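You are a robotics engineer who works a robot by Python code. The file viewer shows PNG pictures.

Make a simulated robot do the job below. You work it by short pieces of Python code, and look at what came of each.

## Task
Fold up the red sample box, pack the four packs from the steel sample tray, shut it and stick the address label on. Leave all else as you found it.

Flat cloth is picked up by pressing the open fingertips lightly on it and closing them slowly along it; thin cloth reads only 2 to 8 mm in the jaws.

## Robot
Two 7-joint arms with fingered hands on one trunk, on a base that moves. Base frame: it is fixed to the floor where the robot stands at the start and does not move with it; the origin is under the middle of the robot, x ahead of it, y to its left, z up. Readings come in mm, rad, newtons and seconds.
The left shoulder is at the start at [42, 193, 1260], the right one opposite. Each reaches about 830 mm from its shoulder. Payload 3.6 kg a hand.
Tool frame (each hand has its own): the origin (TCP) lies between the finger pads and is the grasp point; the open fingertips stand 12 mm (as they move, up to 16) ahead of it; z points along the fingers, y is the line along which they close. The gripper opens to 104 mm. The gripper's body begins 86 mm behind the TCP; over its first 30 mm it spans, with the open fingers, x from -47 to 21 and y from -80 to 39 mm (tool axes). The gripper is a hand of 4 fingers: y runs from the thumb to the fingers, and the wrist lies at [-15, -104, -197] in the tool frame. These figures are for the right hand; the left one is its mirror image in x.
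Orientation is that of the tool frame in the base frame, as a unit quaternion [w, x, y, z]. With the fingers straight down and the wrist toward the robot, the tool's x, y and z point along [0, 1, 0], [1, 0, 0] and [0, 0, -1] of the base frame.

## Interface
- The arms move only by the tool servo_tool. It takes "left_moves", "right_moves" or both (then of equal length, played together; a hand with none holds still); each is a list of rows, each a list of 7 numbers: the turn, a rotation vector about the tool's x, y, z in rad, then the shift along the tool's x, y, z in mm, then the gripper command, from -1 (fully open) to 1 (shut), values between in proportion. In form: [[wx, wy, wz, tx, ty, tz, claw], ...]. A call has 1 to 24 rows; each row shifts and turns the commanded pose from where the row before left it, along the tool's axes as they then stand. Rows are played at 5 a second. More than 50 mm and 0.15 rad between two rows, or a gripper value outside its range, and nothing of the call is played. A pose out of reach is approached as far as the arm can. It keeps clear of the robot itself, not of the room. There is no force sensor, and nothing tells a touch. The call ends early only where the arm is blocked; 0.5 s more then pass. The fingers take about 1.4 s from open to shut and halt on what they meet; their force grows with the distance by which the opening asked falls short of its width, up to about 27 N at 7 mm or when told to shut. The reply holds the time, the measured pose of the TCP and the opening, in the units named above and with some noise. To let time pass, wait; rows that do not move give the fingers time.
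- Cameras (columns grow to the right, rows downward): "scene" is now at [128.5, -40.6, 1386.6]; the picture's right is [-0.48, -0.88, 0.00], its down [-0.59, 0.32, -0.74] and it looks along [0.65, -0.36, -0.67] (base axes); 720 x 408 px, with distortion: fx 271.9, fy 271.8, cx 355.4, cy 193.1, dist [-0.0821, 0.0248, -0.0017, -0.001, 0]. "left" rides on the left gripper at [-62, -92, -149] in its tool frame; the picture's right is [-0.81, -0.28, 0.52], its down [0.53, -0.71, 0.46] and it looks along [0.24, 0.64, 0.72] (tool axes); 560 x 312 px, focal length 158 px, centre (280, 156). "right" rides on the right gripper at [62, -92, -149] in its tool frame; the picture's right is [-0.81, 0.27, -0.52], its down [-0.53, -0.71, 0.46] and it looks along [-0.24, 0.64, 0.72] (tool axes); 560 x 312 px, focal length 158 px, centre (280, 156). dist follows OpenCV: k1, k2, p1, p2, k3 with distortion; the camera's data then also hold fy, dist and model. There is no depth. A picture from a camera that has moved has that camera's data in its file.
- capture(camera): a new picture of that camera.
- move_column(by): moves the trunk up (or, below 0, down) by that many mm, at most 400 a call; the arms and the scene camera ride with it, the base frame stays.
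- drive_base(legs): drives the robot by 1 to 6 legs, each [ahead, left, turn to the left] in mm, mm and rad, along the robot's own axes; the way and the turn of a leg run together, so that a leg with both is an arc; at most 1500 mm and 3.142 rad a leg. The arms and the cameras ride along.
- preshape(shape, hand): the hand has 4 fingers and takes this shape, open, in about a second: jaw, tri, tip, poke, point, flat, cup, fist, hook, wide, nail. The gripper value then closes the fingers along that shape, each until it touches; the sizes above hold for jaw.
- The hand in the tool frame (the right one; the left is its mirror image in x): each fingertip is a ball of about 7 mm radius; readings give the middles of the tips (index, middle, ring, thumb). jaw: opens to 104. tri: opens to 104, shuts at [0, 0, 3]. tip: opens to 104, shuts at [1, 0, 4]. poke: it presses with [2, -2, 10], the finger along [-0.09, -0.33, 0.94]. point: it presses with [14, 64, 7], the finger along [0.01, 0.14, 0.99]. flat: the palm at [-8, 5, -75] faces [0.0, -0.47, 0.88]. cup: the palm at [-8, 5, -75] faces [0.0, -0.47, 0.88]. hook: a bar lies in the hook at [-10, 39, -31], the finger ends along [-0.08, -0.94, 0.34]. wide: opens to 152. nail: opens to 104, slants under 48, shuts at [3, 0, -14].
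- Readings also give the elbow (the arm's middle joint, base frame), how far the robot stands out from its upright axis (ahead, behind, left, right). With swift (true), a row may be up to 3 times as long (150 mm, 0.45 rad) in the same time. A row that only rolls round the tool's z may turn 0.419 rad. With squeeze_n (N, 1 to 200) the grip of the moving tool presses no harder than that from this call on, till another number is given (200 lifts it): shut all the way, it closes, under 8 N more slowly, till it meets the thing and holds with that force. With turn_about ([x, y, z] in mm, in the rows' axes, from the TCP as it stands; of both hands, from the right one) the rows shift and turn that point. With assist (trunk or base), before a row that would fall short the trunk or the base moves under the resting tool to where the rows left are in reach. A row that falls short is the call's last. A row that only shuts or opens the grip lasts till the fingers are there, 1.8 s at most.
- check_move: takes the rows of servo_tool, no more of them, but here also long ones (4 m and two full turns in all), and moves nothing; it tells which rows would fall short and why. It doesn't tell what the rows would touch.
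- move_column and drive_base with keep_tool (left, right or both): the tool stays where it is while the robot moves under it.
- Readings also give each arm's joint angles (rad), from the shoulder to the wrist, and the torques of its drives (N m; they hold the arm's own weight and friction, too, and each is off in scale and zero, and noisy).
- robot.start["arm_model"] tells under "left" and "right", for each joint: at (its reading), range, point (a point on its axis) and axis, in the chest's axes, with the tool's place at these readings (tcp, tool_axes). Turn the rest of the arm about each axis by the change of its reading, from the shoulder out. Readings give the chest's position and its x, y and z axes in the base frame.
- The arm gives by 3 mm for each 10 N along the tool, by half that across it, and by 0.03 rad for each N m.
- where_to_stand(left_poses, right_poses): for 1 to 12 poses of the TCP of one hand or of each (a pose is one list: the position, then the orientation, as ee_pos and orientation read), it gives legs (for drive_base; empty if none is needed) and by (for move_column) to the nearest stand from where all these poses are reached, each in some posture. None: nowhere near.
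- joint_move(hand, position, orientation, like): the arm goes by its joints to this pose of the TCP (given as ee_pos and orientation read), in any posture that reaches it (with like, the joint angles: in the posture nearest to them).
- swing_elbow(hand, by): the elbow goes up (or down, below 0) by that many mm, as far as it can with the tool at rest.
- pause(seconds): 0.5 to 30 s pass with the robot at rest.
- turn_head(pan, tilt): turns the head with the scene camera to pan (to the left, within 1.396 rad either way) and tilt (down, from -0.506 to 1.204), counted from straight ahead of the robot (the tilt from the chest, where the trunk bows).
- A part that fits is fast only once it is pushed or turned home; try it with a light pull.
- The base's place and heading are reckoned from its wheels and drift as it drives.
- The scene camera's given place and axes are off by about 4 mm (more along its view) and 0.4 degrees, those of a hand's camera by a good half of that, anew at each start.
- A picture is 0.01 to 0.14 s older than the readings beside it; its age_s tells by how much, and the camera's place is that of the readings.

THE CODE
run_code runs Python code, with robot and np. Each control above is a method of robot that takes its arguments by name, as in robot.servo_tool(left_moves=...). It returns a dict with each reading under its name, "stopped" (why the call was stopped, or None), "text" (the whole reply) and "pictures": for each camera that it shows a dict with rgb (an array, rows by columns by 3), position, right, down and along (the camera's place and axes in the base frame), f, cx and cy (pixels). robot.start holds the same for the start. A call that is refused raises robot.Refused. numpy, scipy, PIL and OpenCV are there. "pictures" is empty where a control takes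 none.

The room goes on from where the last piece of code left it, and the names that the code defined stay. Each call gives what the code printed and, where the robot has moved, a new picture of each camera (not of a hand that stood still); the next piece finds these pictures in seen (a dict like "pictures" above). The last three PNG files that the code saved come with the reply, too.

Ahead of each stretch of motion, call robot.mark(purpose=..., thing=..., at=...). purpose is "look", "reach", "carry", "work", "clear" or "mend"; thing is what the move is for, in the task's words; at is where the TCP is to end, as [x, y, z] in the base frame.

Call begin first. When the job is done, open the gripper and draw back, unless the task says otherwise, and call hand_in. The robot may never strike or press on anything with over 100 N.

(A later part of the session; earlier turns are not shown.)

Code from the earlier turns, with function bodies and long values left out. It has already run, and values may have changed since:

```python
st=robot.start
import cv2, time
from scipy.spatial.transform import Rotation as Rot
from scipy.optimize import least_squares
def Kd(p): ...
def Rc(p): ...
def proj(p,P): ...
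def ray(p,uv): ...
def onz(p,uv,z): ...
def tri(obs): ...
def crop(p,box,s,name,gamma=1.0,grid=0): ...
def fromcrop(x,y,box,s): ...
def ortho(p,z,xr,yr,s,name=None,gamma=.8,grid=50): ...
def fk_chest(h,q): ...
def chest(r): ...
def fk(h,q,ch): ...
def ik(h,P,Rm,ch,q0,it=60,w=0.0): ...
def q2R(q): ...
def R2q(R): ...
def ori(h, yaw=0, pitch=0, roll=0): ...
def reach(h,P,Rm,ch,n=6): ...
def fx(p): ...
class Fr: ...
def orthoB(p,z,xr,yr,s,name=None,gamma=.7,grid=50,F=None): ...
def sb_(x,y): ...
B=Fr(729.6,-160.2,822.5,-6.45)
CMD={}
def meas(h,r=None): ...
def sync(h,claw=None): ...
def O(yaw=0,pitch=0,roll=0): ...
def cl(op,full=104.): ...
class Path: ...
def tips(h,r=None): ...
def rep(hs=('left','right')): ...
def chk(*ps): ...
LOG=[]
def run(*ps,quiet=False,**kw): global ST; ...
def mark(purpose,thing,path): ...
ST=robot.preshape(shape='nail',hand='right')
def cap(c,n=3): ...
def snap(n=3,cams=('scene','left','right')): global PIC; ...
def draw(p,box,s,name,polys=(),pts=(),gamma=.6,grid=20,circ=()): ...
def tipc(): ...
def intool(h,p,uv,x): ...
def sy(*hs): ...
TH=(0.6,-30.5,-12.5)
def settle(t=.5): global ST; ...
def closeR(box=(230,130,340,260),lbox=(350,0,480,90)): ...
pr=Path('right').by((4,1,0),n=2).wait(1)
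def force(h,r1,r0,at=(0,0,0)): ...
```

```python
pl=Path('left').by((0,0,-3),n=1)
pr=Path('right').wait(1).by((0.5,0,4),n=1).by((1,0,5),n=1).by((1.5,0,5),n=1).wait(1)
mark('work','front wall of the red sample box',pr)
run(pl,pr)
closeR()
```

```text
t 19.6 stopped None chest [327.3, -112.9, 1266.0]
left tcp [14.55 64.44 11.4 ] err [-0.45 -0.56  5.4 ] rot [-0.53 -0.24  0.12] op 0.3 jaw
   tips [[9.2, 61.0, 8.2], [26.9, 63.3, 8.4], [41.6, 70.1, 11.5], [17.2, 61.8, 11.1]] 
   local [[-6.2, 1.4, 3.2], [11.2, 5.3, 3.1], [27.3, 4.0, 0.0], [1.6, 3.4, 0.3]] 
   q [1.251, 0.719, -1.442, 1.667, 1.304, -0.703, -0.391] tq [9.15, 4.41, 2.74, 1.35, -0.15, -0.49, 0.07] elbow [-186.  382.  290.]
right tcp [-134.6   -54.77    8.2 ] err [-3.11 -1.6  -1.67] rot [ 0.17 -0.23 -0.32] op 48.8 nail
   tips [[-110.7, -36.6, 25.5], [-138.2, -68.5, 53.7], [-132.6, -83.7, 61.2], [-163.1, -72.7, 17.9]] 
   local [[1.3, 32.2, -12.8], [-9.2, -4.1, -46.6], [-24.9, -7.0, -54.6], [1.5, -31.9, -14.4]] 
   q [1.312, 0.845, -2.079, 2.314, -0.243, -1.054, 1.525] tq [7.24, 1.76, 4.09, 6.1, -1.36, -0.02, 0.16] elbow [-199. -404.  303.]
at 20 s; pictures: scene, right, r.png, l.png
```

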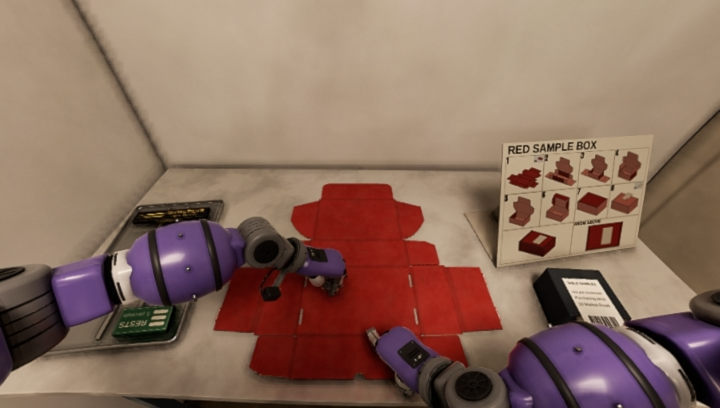

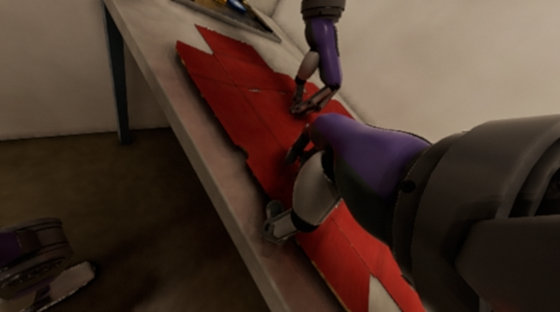

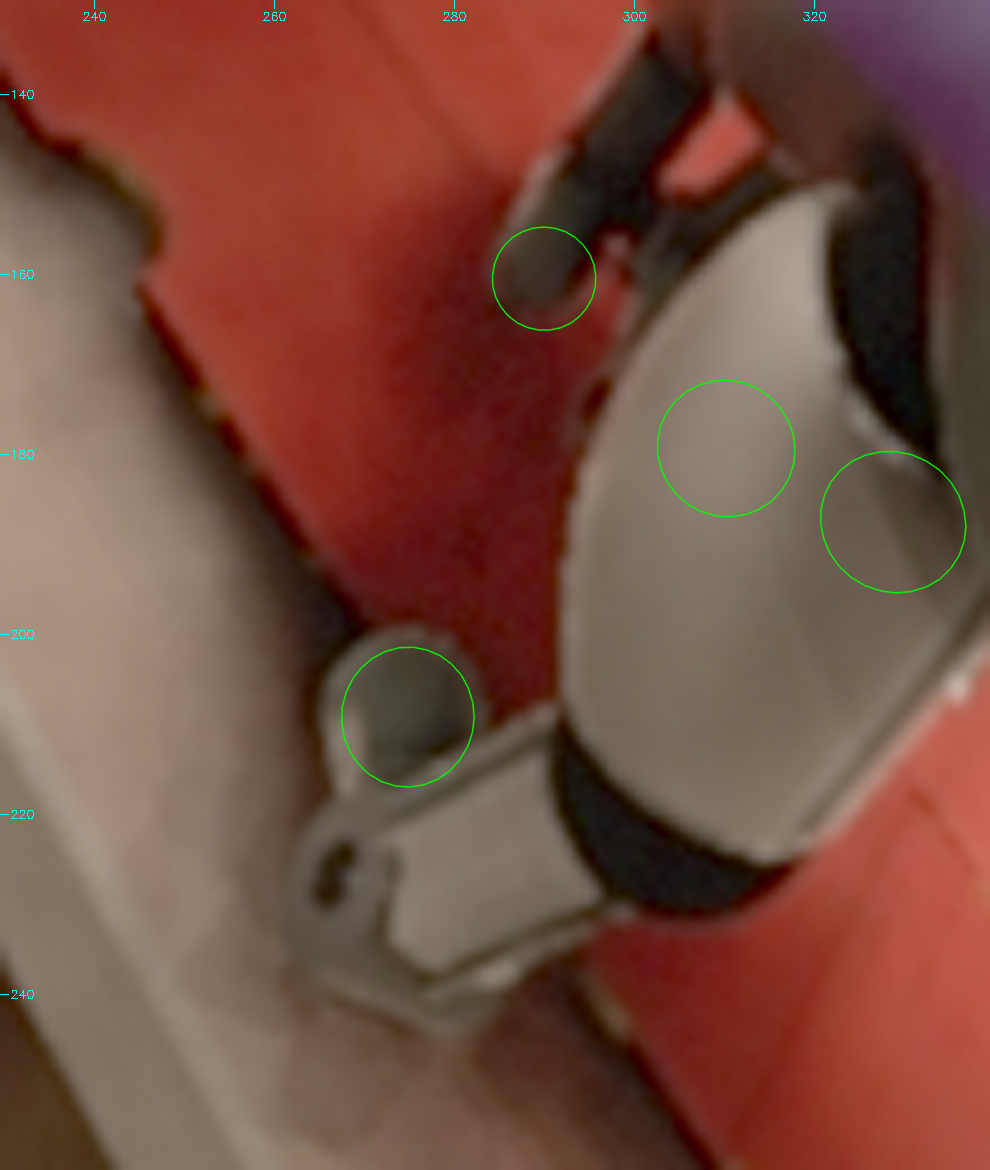

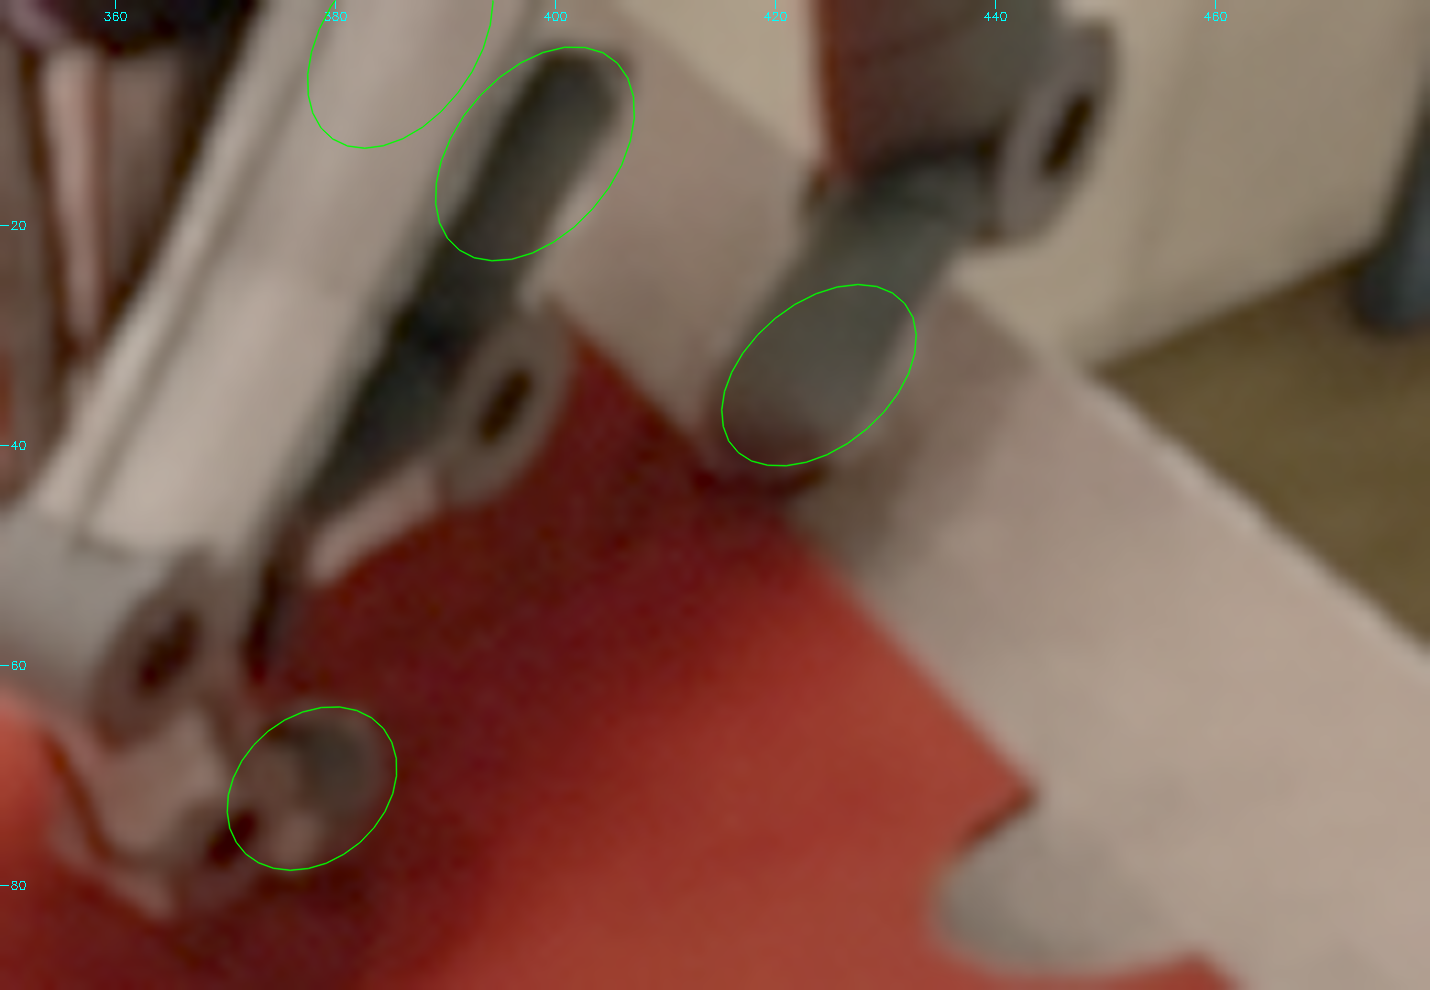

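```python
def mir(pl,su=1,sv=1): return [(su*a,sv*b) for a,b in pl]
def sym(pl): return pl+mir(pl[::-1],1,-1)
EAR=[(85,125.5),(86,197),(89,201),(145,201),(157.5,177),(161,125.5)]
DUST=[(166,116.5),(170,135),(188,160),(210,177),(233,190),(288,190),(314,116.5)]
PAN={'base':(None,None,None,sym([(-81,128.5),(81,128.5)])),
 'F':('base',(-81,0),(0,1),sym([(-81,125.3),(-163.3,125.3),(-163.3,11),(-155,6)])),
 'K':('base',(81,0),(0,-1),sym([(81,125.3),(164.5,125.3)])),
 'lid':('K',(164.5,0),(0,-1),sym([(164.5,116.5),(323,116.5)])),
 'tuck':('lid',(323,0),(0,-1),sym([(323,110),(385,110),(393,107),(396,100)]))}
for s,n in ((1,'L'),(-1,'R')):
    PAN['eF'+n]=('F',(0,s*125.3),(s,0),mir(EAR,-1,s)); PAN['eK'+n]=('K',(0,s*125.3),(s,0),mir(EAR,1,s))
    PAN['d'+n]=('lid',(0,s*116.5),(s,0),mir(DUST,1,s))
    PAN['s'+n]=('base',(0,s*128.5),(s,0),mir([(-81.5,128.5),(-81.5,210),(81.5,210),(81.5,128.5)],1,s))
    PAN['b'+n]=('s'+n,(0,s*210),(s,0),mir([(-78,210),(-78,218),(78,218),(78,210)],1,s))
    PAN['i'+n]=('b'+n,(0,s*218),(s,0),mir([(-78,218),(-75,297.3),(75,297.3),(78,218)],1,s))
BX={k:0. for k in PAN}; BX.update(x=0.,y=0.,yaw=0.,z=1.3)
def frames(S):
    T={'base':(Rot.from_euler('z',S['yaw'],degrees=True).as_matrix(),np.array([S['x'],S['y'],S['z']]))}
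    for k,(par,pt,ax,pl) in PAN.items():
        if par is None: continue
        Rp,tp=T[par]; Ri=Rot.from_rotvec(np.radians(S[k])*np.r_[ax,0]).as_matrix(); c=np.r_[pt,0.]
        T[k]=(Rp@Ri,Rp@(c-Ri@c)+tp)
    return T
def pp(k,P,S=None):
    R,t=frames(S or BX)[k]; P=np.array(P,float)
    if P.shape[-1]==2: P=np.concatenate([P,np.zeros(P.shape[:-1]+(1,))],-1)
    return P@R.T+t
def polys(S=None):
    T=frames(S or BX); return {k:np.c_[np.array(v[3]),np.zeros(len(v[3]))]@T[k][0].T+T[k][1] for k,v in PAN.items()}
def wire(S=None,col=(0,255,255)): return [(np.r_[p,p[:1]],col) for p in polys(S).values()]
def robcaps(h,q=None,ch=None,P=None,R=None,tipsl=None):
    if q is None: q=ST[h+'_joint angles']; ch=chest(ST); P,R=meas(h); tipsl=np.array(ST[h+'_fingertips'])
    _,_,pt,ax=fk(h,q,ch); m=np.array([1 if h=='right' else -1,1,1.]); T=lambda a:P+R@(np.array(a)*m)
    C=[(pt[1],pt[3],62),(pt[3],pt[5],58),(pt[5],T((-14,-55,-132)),48),(T((-12,-55,-125)),T((-12,22,-82)),40),(T((62,-92,-149)),T((0,-75,-160)),20),(T((0,-40,-100)),T((0,-45,-55)),24)]
    for t in tipsl: C.append((P+R@t,T((t[0]*m[0],28 if t is not tipsl[3] else -45,-70)),15))
    C.append((P+R@tipsl[3],T((0,-48,-45)),18))
    return C
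def robmask(p):
    M=np.zeros(p['rgb'].shape[:2],np.uint8)
    for h in ('left','right'):
        for a,b,rad in robcaps(h):
            for X in np.linspace(a,b,14):
                d=(X-p['position'])@p['along']; L=np.linalg.norm(X-p['position'])
                if d<15 or L<rad+22 or d/L<.35: continue
                uv=proj(p,X)[0]
                if np.abs(uv).max()<3000: cv2.circle(M,(int(uv[0]),int(uv[1])),int(p['f']*rad/d*(1.0 if p['f']>200 else .9))+1,1,-1)
    return M
def redness(p):
    a=p['rgb'].astype(np.float32); return np.clip((a[...,0]-a[...,1:].max(2))/(a[...,0]+8),0,1)
from scipy.ndimage import map_coordinates as mc
def sil(p,S,k=4):
    H,W=p['rgb'].shape[:2]; M=np.zeros((H*k,W*k),np.uint8)
    for pl_ in polys(S).values():
        q=np.concatenate([np.linspace(a_,b_,6) for a_,b_ in zip(pl_,np.roll(pl_,-1,0))]); uv=proj(p,B.w(q))
        uv=uv[np.isfinite(uv).all(1)]
        if len(uv)>2: cv2.fillPoly(M,[np.round(np.clip((uv+.5)*k-.5,-2e4,2e4)).astype(np.int32)],1)
    return M
ES={}
for k_,v_ in PAN.items():
    pl_=np.array(v_[3],float); L=[]
    for a_,b_ in zip(pl_,np.roll(pl_,-1,0)):
        n_=int(np.linalg.norm(b_-a_)/7)
        for f in (np.arange(n_)+.5)/max(n_,1): L.append(np.r_[a_+(b_-a_)*f,0,(b_-a_)/np.linalg.norm(b_-a_),0])
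    ES[k_]=np.array(L)
def epts(S):
    T=frames(S); return np.concatenate([ES[k][:,:3]@T[k][0].T+T[k][1] for k in PAN]),np.concatenate([ES[k][:,3:]@T[k][0].T for k in PAN])
EK=np.concatenate([[k]*len(ES[k]) for k in PAN])
def fit(free,cams=('scene',),S=None,rngs=(7,4,2.5),only=None,show=True):
    S=dict(S or BX)
    RM={c:robmask(PIC[c]) for c in cams}; RD={c:redness(PIC[c]) for c in cams}
    for rg in rngs:
        obs=[]; X,D=epts(S)
        for c in cams:
            p=PIC[c]; H,W=RM[c].shape; uv=proj(p,B.w(X)); t=proj(p,B.w(X+D))-uv; t/=np.linalg.norm(t,axis=1,keepdims=True); nn=np.c_[-t[:,1],t[:,0]]
            ok=np.isfinite(uv).all(1)&np.isfinite(nn).all(1); uv=np.nan_to_num(uv);nn=np.nan_to_num(nn)
            ok&=(uv[:,0]>8)&(uv[:,0]<W-8)&(uv[:,1]>8)&(uv[:,1]<H-8)
            M=sil(p,S); sm=lambda im,q,o=0: mc(im,[q[...,1],q[...,0]],order=o,mode='nearest')
            ia=sm(M,(uv+1.5*nn+.5)*4-.5); ib=sm(M,(uv-1.5*nn+.5)*4-.5); ok&=ia!=ib; nn[ia>ib]*=-1
            ok&=(sm(M,(uv+3.5*nn+.5)*4-.5)==0)&(sm(RM[c],uv)==0)
            if only: ok&=np.isin(EK,only)
            ds=np.arange(-rg-1.5,rg+1.51,.25); I=[];O_=[]
            for i in np.where(ok)[0]:
                q=uv[i]+ds[:,None]*nn[i]; rd=sm(RD[c],q,1); g=sm(p['rgb'][...,1],q,1)
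                j=np.where((rd[:-1]>.38)&(rd[1:]<=.38))[0]; j=j[(j>=6)&(j<len(ds)-7)]
                if not len(j): continue
                j=j[np.argmin(np.abs(ds[j]))]; lo=g[j-6]; hi=g[min(j+7,len(ds)-1)]
                jj=[a for a in range(j-5,j+6) if g[a]<(lo+hi)/2<=g[a+1]] if hi-lo>25 else []
                d=ds[jj[0]]+.25*((lo+hi)/2-g[jj[0]])/(g[jj[0]+1]-g[jj[0]]) if jj else ds[j]+.12
                I.append(i);O_.append(uv[i]+d*nn[i])
            if I: obs.append((p,np.array(I),np.array(O_),nn[I]))
        x0=np.array([S[k] for k in free])
        def f(x):
            S2_=dict(S); S2_.update(zip(free,x)); X,_=epts(S2_)
            return np.concatenate([((proj(p,B.w(X[I]))-o)*n).sum(1) for p,I,o,n in obs]+[(x-x0)*.05])
        sol=least_squares(f,x0,loss='soft_l1',f_scale=.5,diff_step=None,x_scale=1.); S.update(zip(free,map(float,sol.x)))
    if show: print({k:round(S[k],1) for k in free},'n',[len(o[1]) for o in obs],'med',np.median(np.abs(sol.fun)).round(2))
    return S
def view(c='scene',box=None,s=None,name=None,S=None,gamma=.6,w=True,tp=False):
    box=box or ((190,120,530,408) if c=='scene' else (0,0,560,312)); s=s or (4 if c=='scene' else 2.5)
    draw(PIC[c],box,s,name or c[0]+'.png',wire(S) if w else (),gamma=gamma,circ=tipc() if tp else ())
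BX['F']=8
BX=fit(['x','y','yaw','F'])
fit(['F'],('right',)); fit(['F'],('left',)); fit(['x','y','yaw','F'],('left',));fit(['x','y','yaw','F'],('right',))
view();view('left');view('right')
```

```text
{'x': 5.1, 'y': 1.5, 'yaw': 1.1, 'F': 4.0} n [239] med 0.51
{'F': 1.2} n [107] med 0.5
{'F': 9.2} n [89] med 0.73
{'x': 6.4, 'y': -1.4, 'yaw': 1.2, 'F': 10.9} n [86] med 0.2
{'x': -1.6, 'y': 2.0, 'yaw': 0.9, 'F': 7.2} n [111] med 0.24
at 20 s; pictures: s.png, l.png, r.png
```

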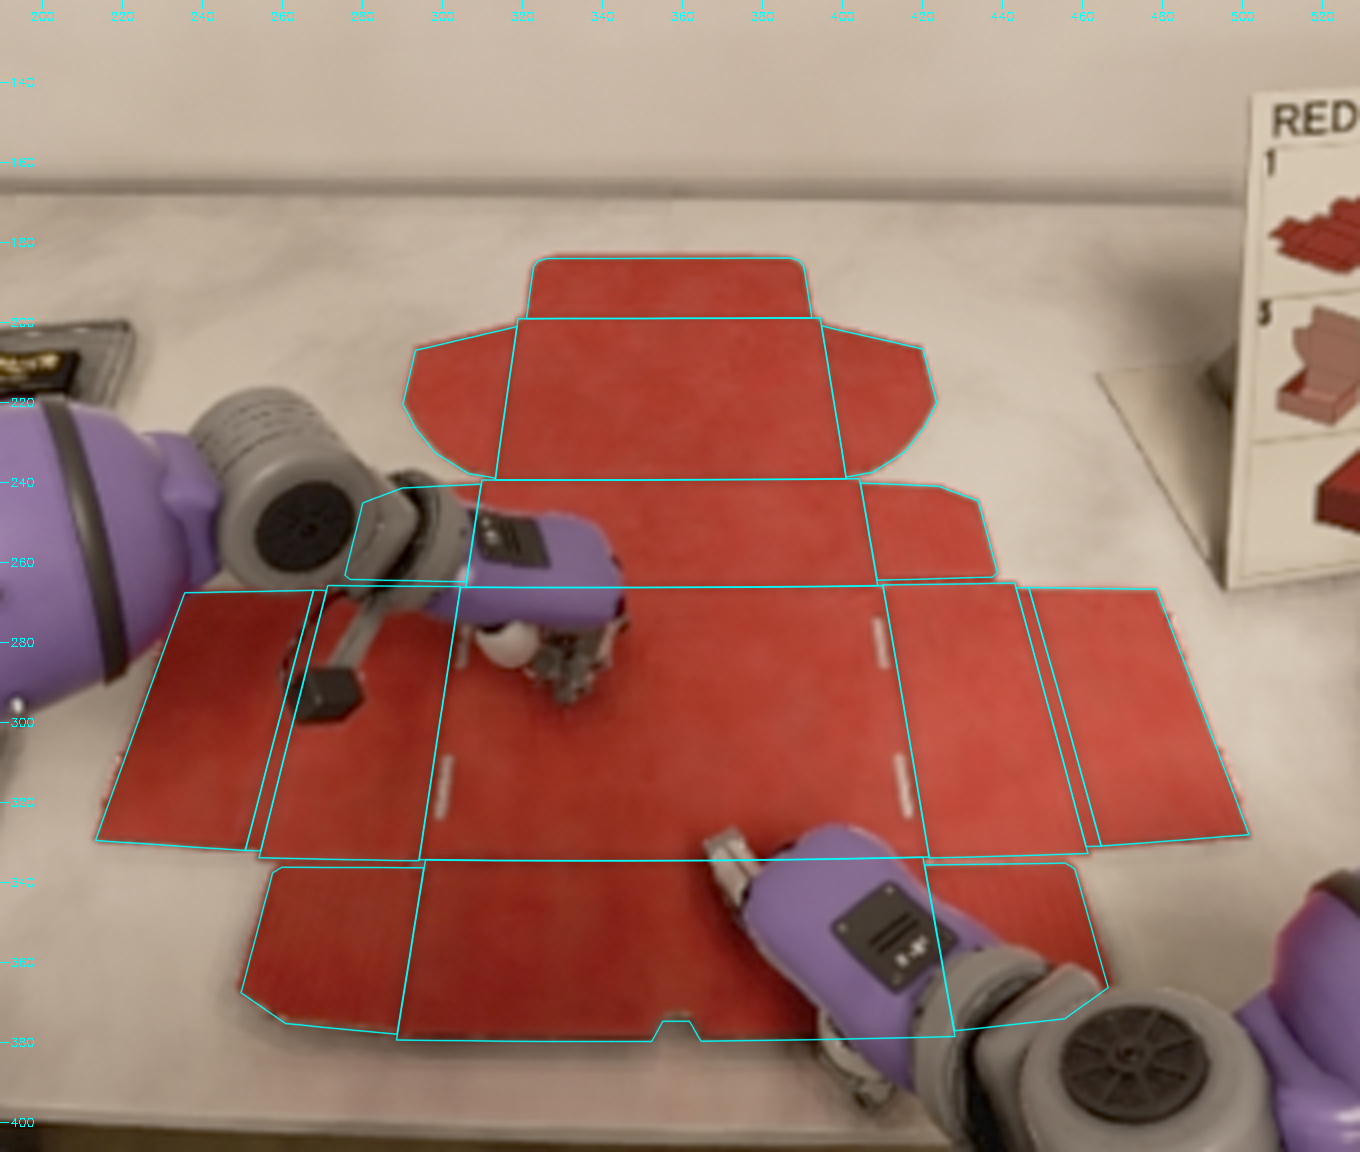

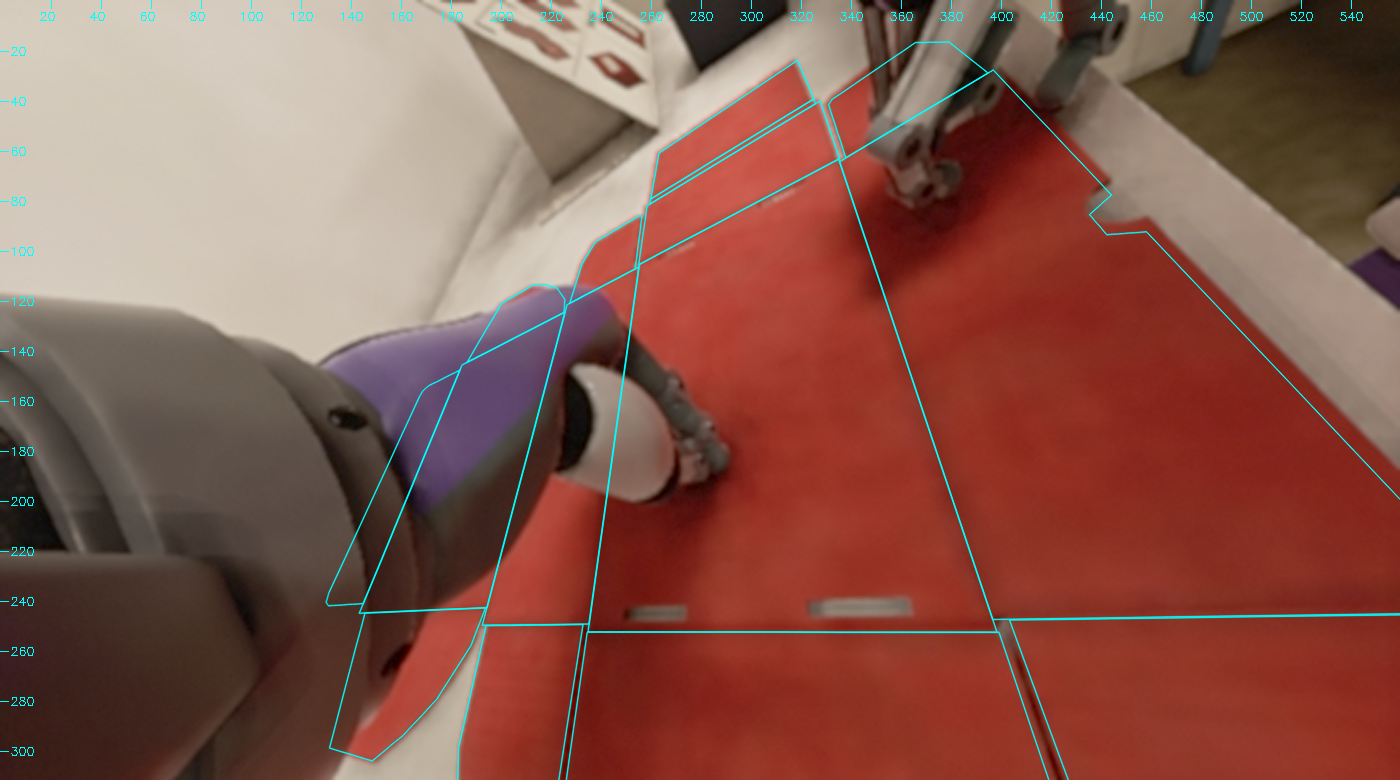

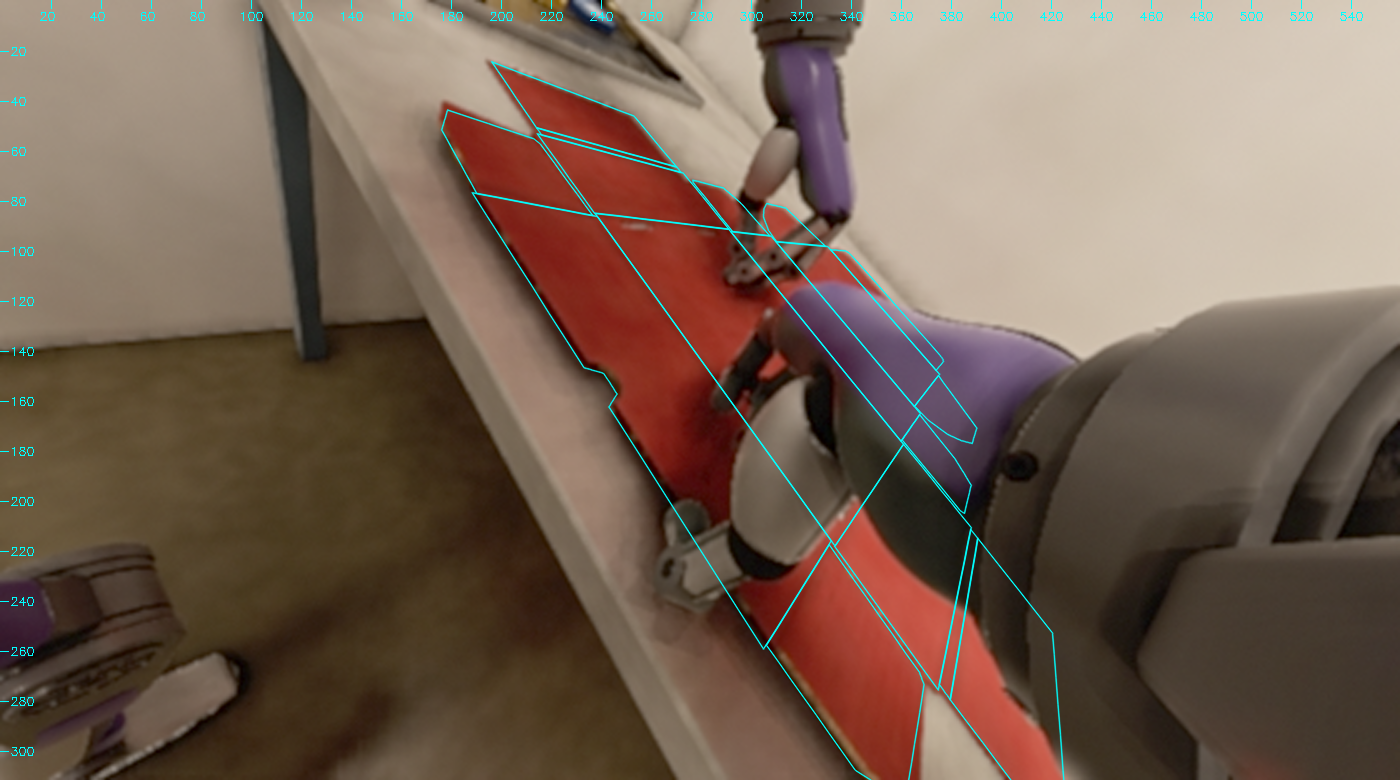

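```python
p0=B.b(CMD['right'][0]); th0=np.radians(9.3); Rr=82.3
def arcF(th,Rr=82.3): th=np.radians(th); return np.array([-Rr*np.cos(th),0,Rr*np.sin(th)])
pr=Path('right')
for th in (15,22,30,38,46,54,62):
    pr.to(p0+arcF(th,82.3-0.8*min(1,(th-9)/25))-arcF(9.3),n=1)
mark('work','front wall of the red sample box',pr)
if 'every row' in chk(pr): run(pr)
snap(2); BX['F']=62
BX=fit(['x','y','yaw','F'],('scene','left','right'))
view();view('left');view('right')
```

```text
check 7 : every row is in reach
right fingertips at the last pose, as now bent (base frame): [[662.0, -188.0, 909.0], [631.0, -216.0, 937.0], [635.0, -232.0, 945.0], [606.0, -218.0, 900.0]]
t 21.3 stopped None chest [327.6, -112.9, 1265.7]
right tcp [-91.58 -52.52  65.8 ] err [-3.05  0.65 -2.73] rot [ 0.21 -0.12 -0.31] op 48.8 nail
   tips [[-67.6, -34.4, 83.1], [-95.1, -66.3, 111.3], [-89.5, -81.5, 118.8], [-120.1, -70.4, 75.5]] 
   local [[1.3, 32.2, -12.8], [-9.2, -4.1, -46.6], [-24.9, -7.0, -54.6], [1.5, -31.9, -14.4]] 
   q [1.513, 0.881, -2.016, 2.386, 0.028, -1.025, 1.431] tq [7.94, 2.57, 4.69, 4.17, -1.27, 0.12, 0.12] elbow [-180. -410.  345.]
{'x': 8.5, 'y': 1.1, 'yaw': 2.2, 'F': 60.3} n [204, 59, 53] med 0.45
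at 21 s; pictures: scene, right, s.png, l.png, r.png
```

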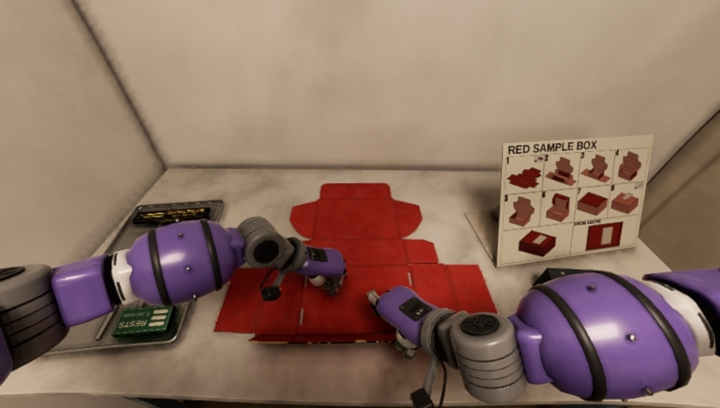

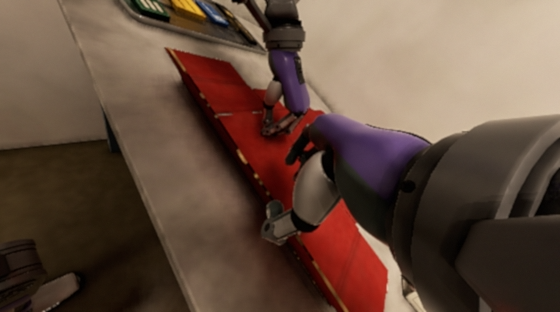

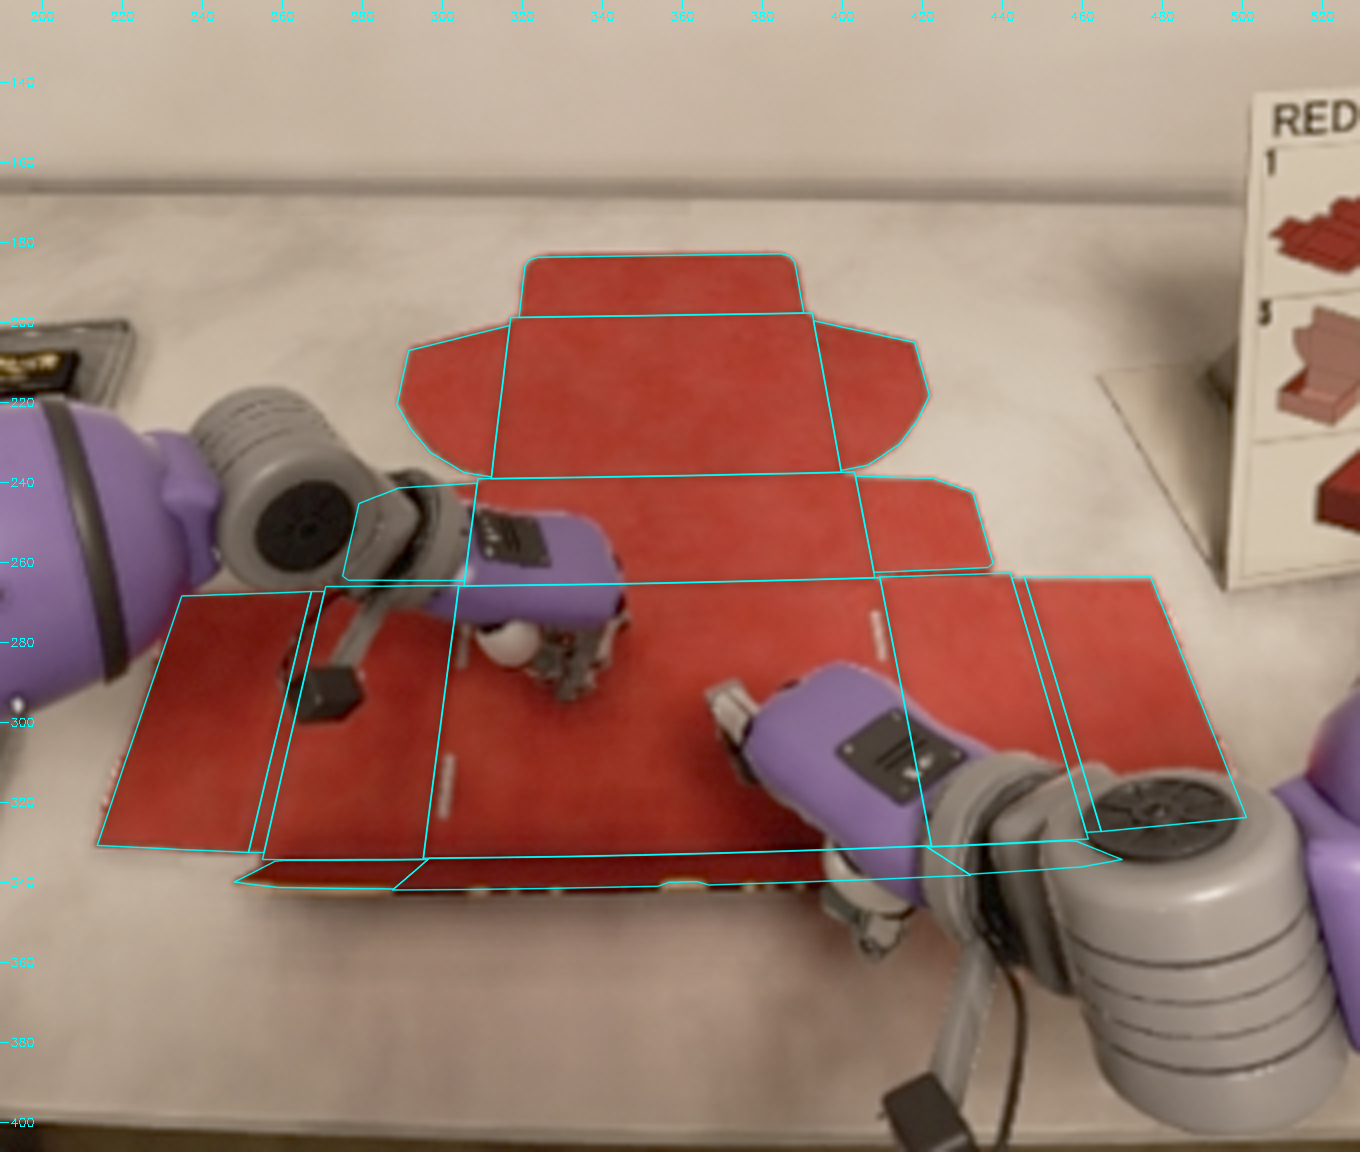

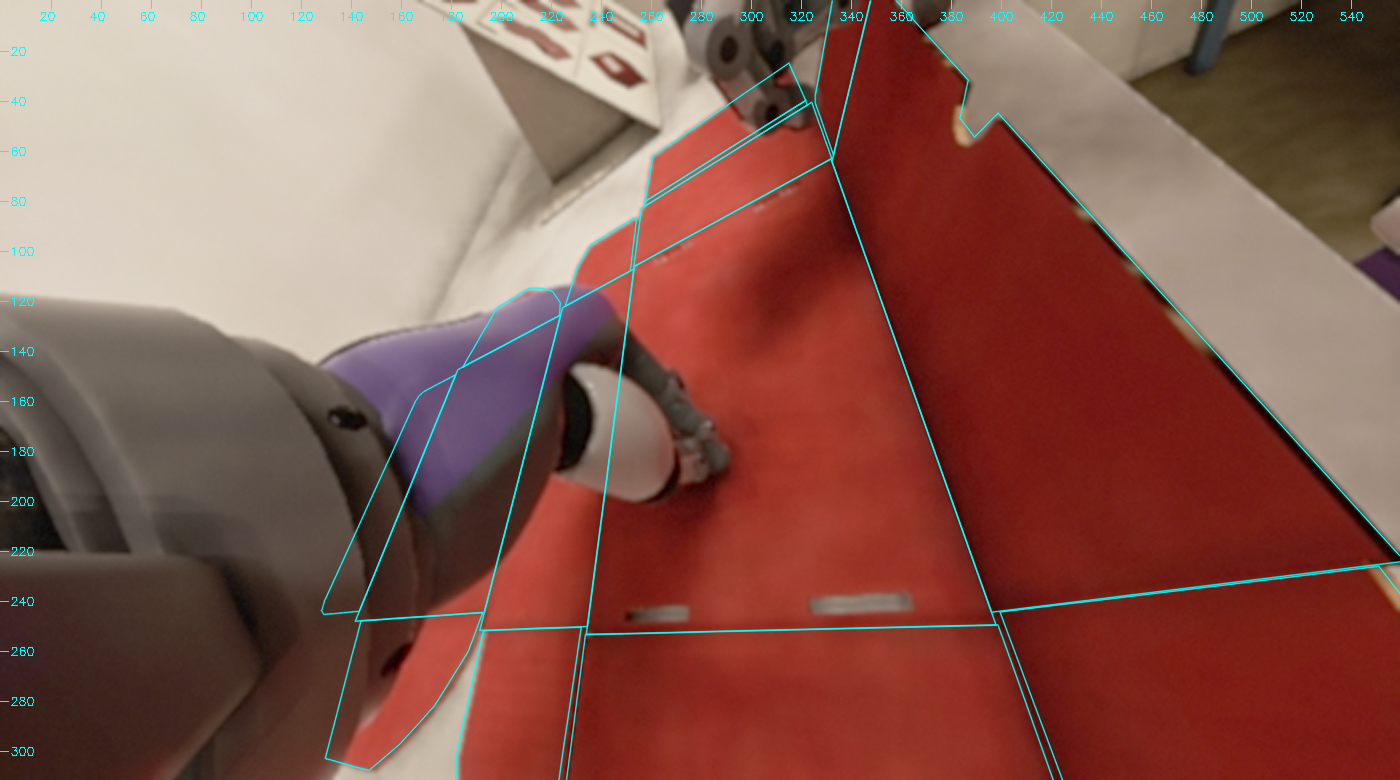

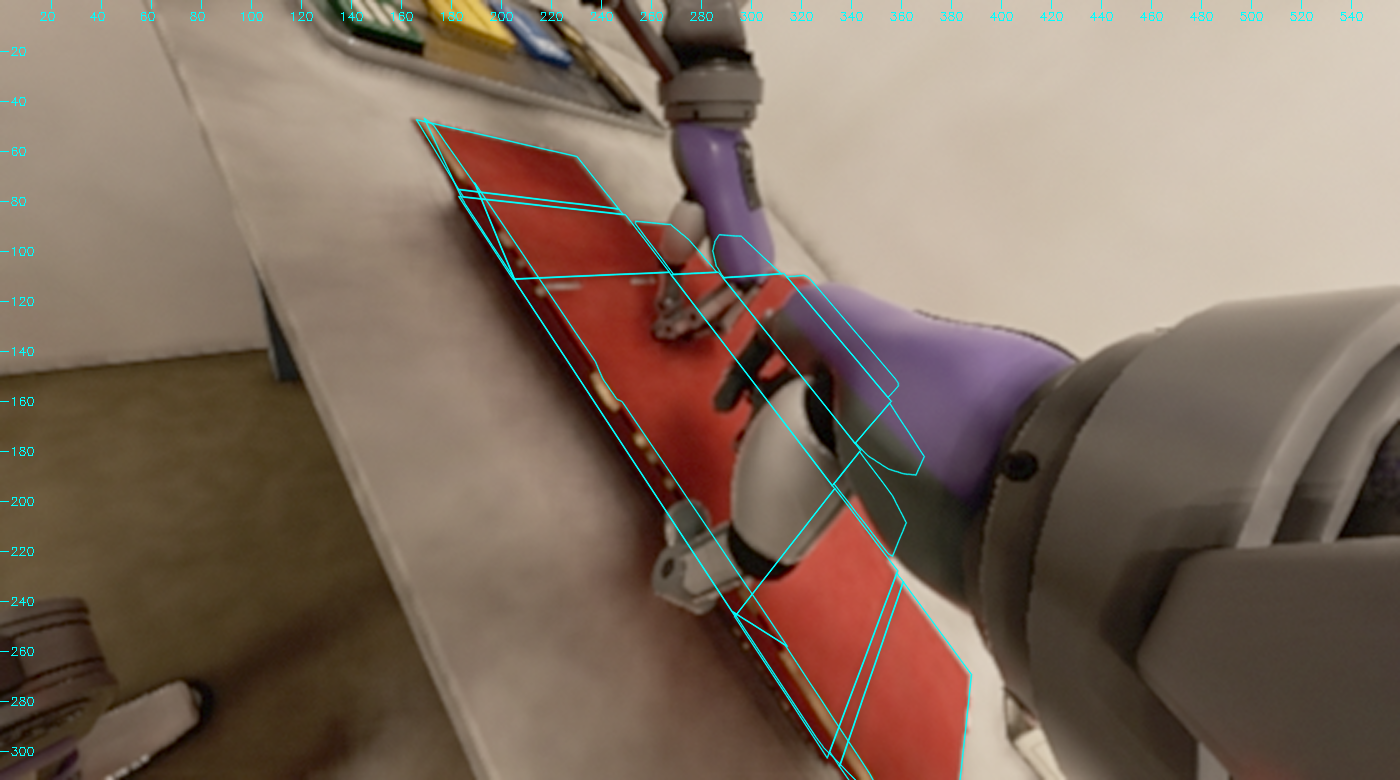

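```python
settle(); rep()
print(force('right',ST,LOG[2],TH),force('left',ST,LOG[2]))
draw(PIC['right'],(230,170,310,260),12,'r.png',circ=tipc(),gamma=.5)
```

```text
t 21.8 stopped None chest [327.6, -112.9, 1265.7]
left tcp [16.19 64.22 11.5 ] err [ 1.19 -0.78  5.5 ] rot [-0.59 -0.49  0.23] op 0.3 jaw
   tips [[10.9, 60.7, 8.3], [28.6, 63.1, 8.5], [43.2, 69.9, 11.7], [18.9, 61.6, 11.3]] 
   local [[-6.2, 1.4, 3.2], [11.2, 5.3, 3.1], [27.3, 4.0, 0.0], [1.6, 3.4, 0.3]] 
   q [1.251, 0.719, -1.44, 1.667, 1.302, -0.702, -0.391] tq [8.22, 4.43, 2.3, 1.63, 0.21, -0.97, 0.13] elbow [-185.  380.  288.]
right tcp [-91.37 -52.6   65.9 ] err [-2.84  0.57 -2.63] rot [ 0.17 -0.23 -0.32] op 48.7 nail
   tips [[-67.4, -34.4, 83.2], [-95.0, -66.3, 111.4], [-89.4, -81.5, 118.9], [-119.9, -70.5, 75.6]] 
   local [[1.3, 32.2, -12.8], [-9.2, -4.1, -46.6], [-24.9, -7.0, -54.6], [1.5, -31.9, -14.4]] 
   q [1.513, 0.881, -2.016, 2.386, 0.026, -1.025, 1.431] tq [7.82, 1.67, 4.37, 3.81, -1.32, 0.06, 0.12] elbow [-180. -410.  345.]
(array([-7.68, -5.71,  4.86]), array([ 1.08, -0.68,  0.28, -0.32,  0.24,  0.07, -0.13])) (array([ 2.8 , -0.75, 10.44]), array([-1.63, -0.43,  1.91, -0.97,  0.16, -0.07, -0.02]))
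at 22 s; pictures: scene, r.png
```

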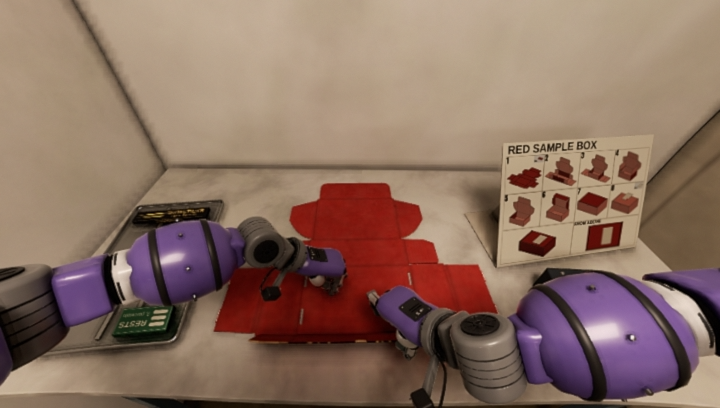

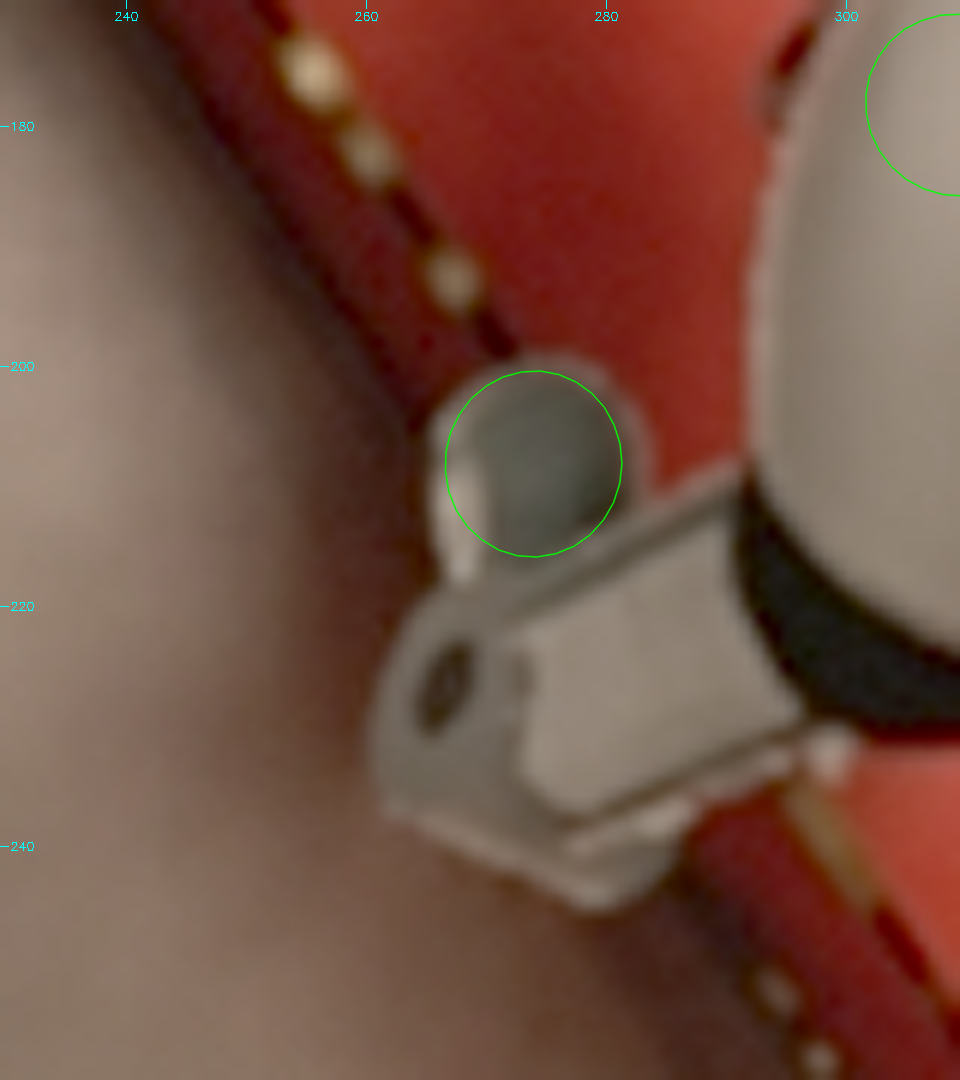

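```python
off=B.b(CMD['right'][0])-tips('right')[3]-np.array([1.5,0,1.5])
def ballF(th,r,cu=-69.8,d=9.3):
    t=np.radians(th); return np.array([cu-r*np.cos(t)-d*np.sin(t),-70.5,1.3+r*np.sin(t)-d*np.cos(t)])
print(ballF(60.3,89.5,d=6.9))
pr=Path('right')
for th,r_,d in ((69,89.5,7.3),(78,88,8.3),(85,83,9.3),(91,77,9.3),(101,73,9.3),(111,71,9.3),(120,70,9.3),(120,70,9.3)):
    pr.to(ballF(th,r_,d=d)+off,n=1)
mark('work','front wall of the red sample box',pr)
if 'every row' in chk(pr): run(pr)
snap(2); BX['F']=120
BX=fit(['x','y','yaw','F'],('scene','left','right'))
view();view('left');view('right')
```

```text
[-120.14  -70.5    75.62]
check 8 : every row is in reach
right fingertips at the last pose, as now bent (base frame): [[737.0, -196.0, 898.0], [706.0, -224.0, 927.0], [710.0, -240.0, 934.0], [681.0, -226.0, 890.0]]
t 23.6 stopped None chest [327.0, -114.5, 1265.8]
right tcp [-14.94 -51.2   57.8 ] err [-1.94  1.96 -0.24] rot [ 0.26 -0.02 -0.31] op 49.8 nail
   tips [[9.1, -33.1, 75.0], [-18.4, -65.0, 103.3], [-12.7, -80.2, 110.8], [-42.9, -68.8, 65.9]] 
   local [[1.3, 32.2, -12.8], [-9.2, -4.1, -46.6], [-24.9, -7.0, -54.6], [1.5, -31.5, -12.7]] 
   q [1.606, 0.822, -1.977, 2.149, 0.197, -0.82, 1.365] tq [8.57, 2.04, 4.68, 1.58, -0.94, -0.21, 0.1] elbow [-159. -398.  358.]
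{'x': 7.9, 'y': 1.5, 'yaw': 2.8, 'F': 118.4} n [204, 94, 139] med 0.88
at 24 s; pictures: scene, right, s.png, l.png, r.png
```

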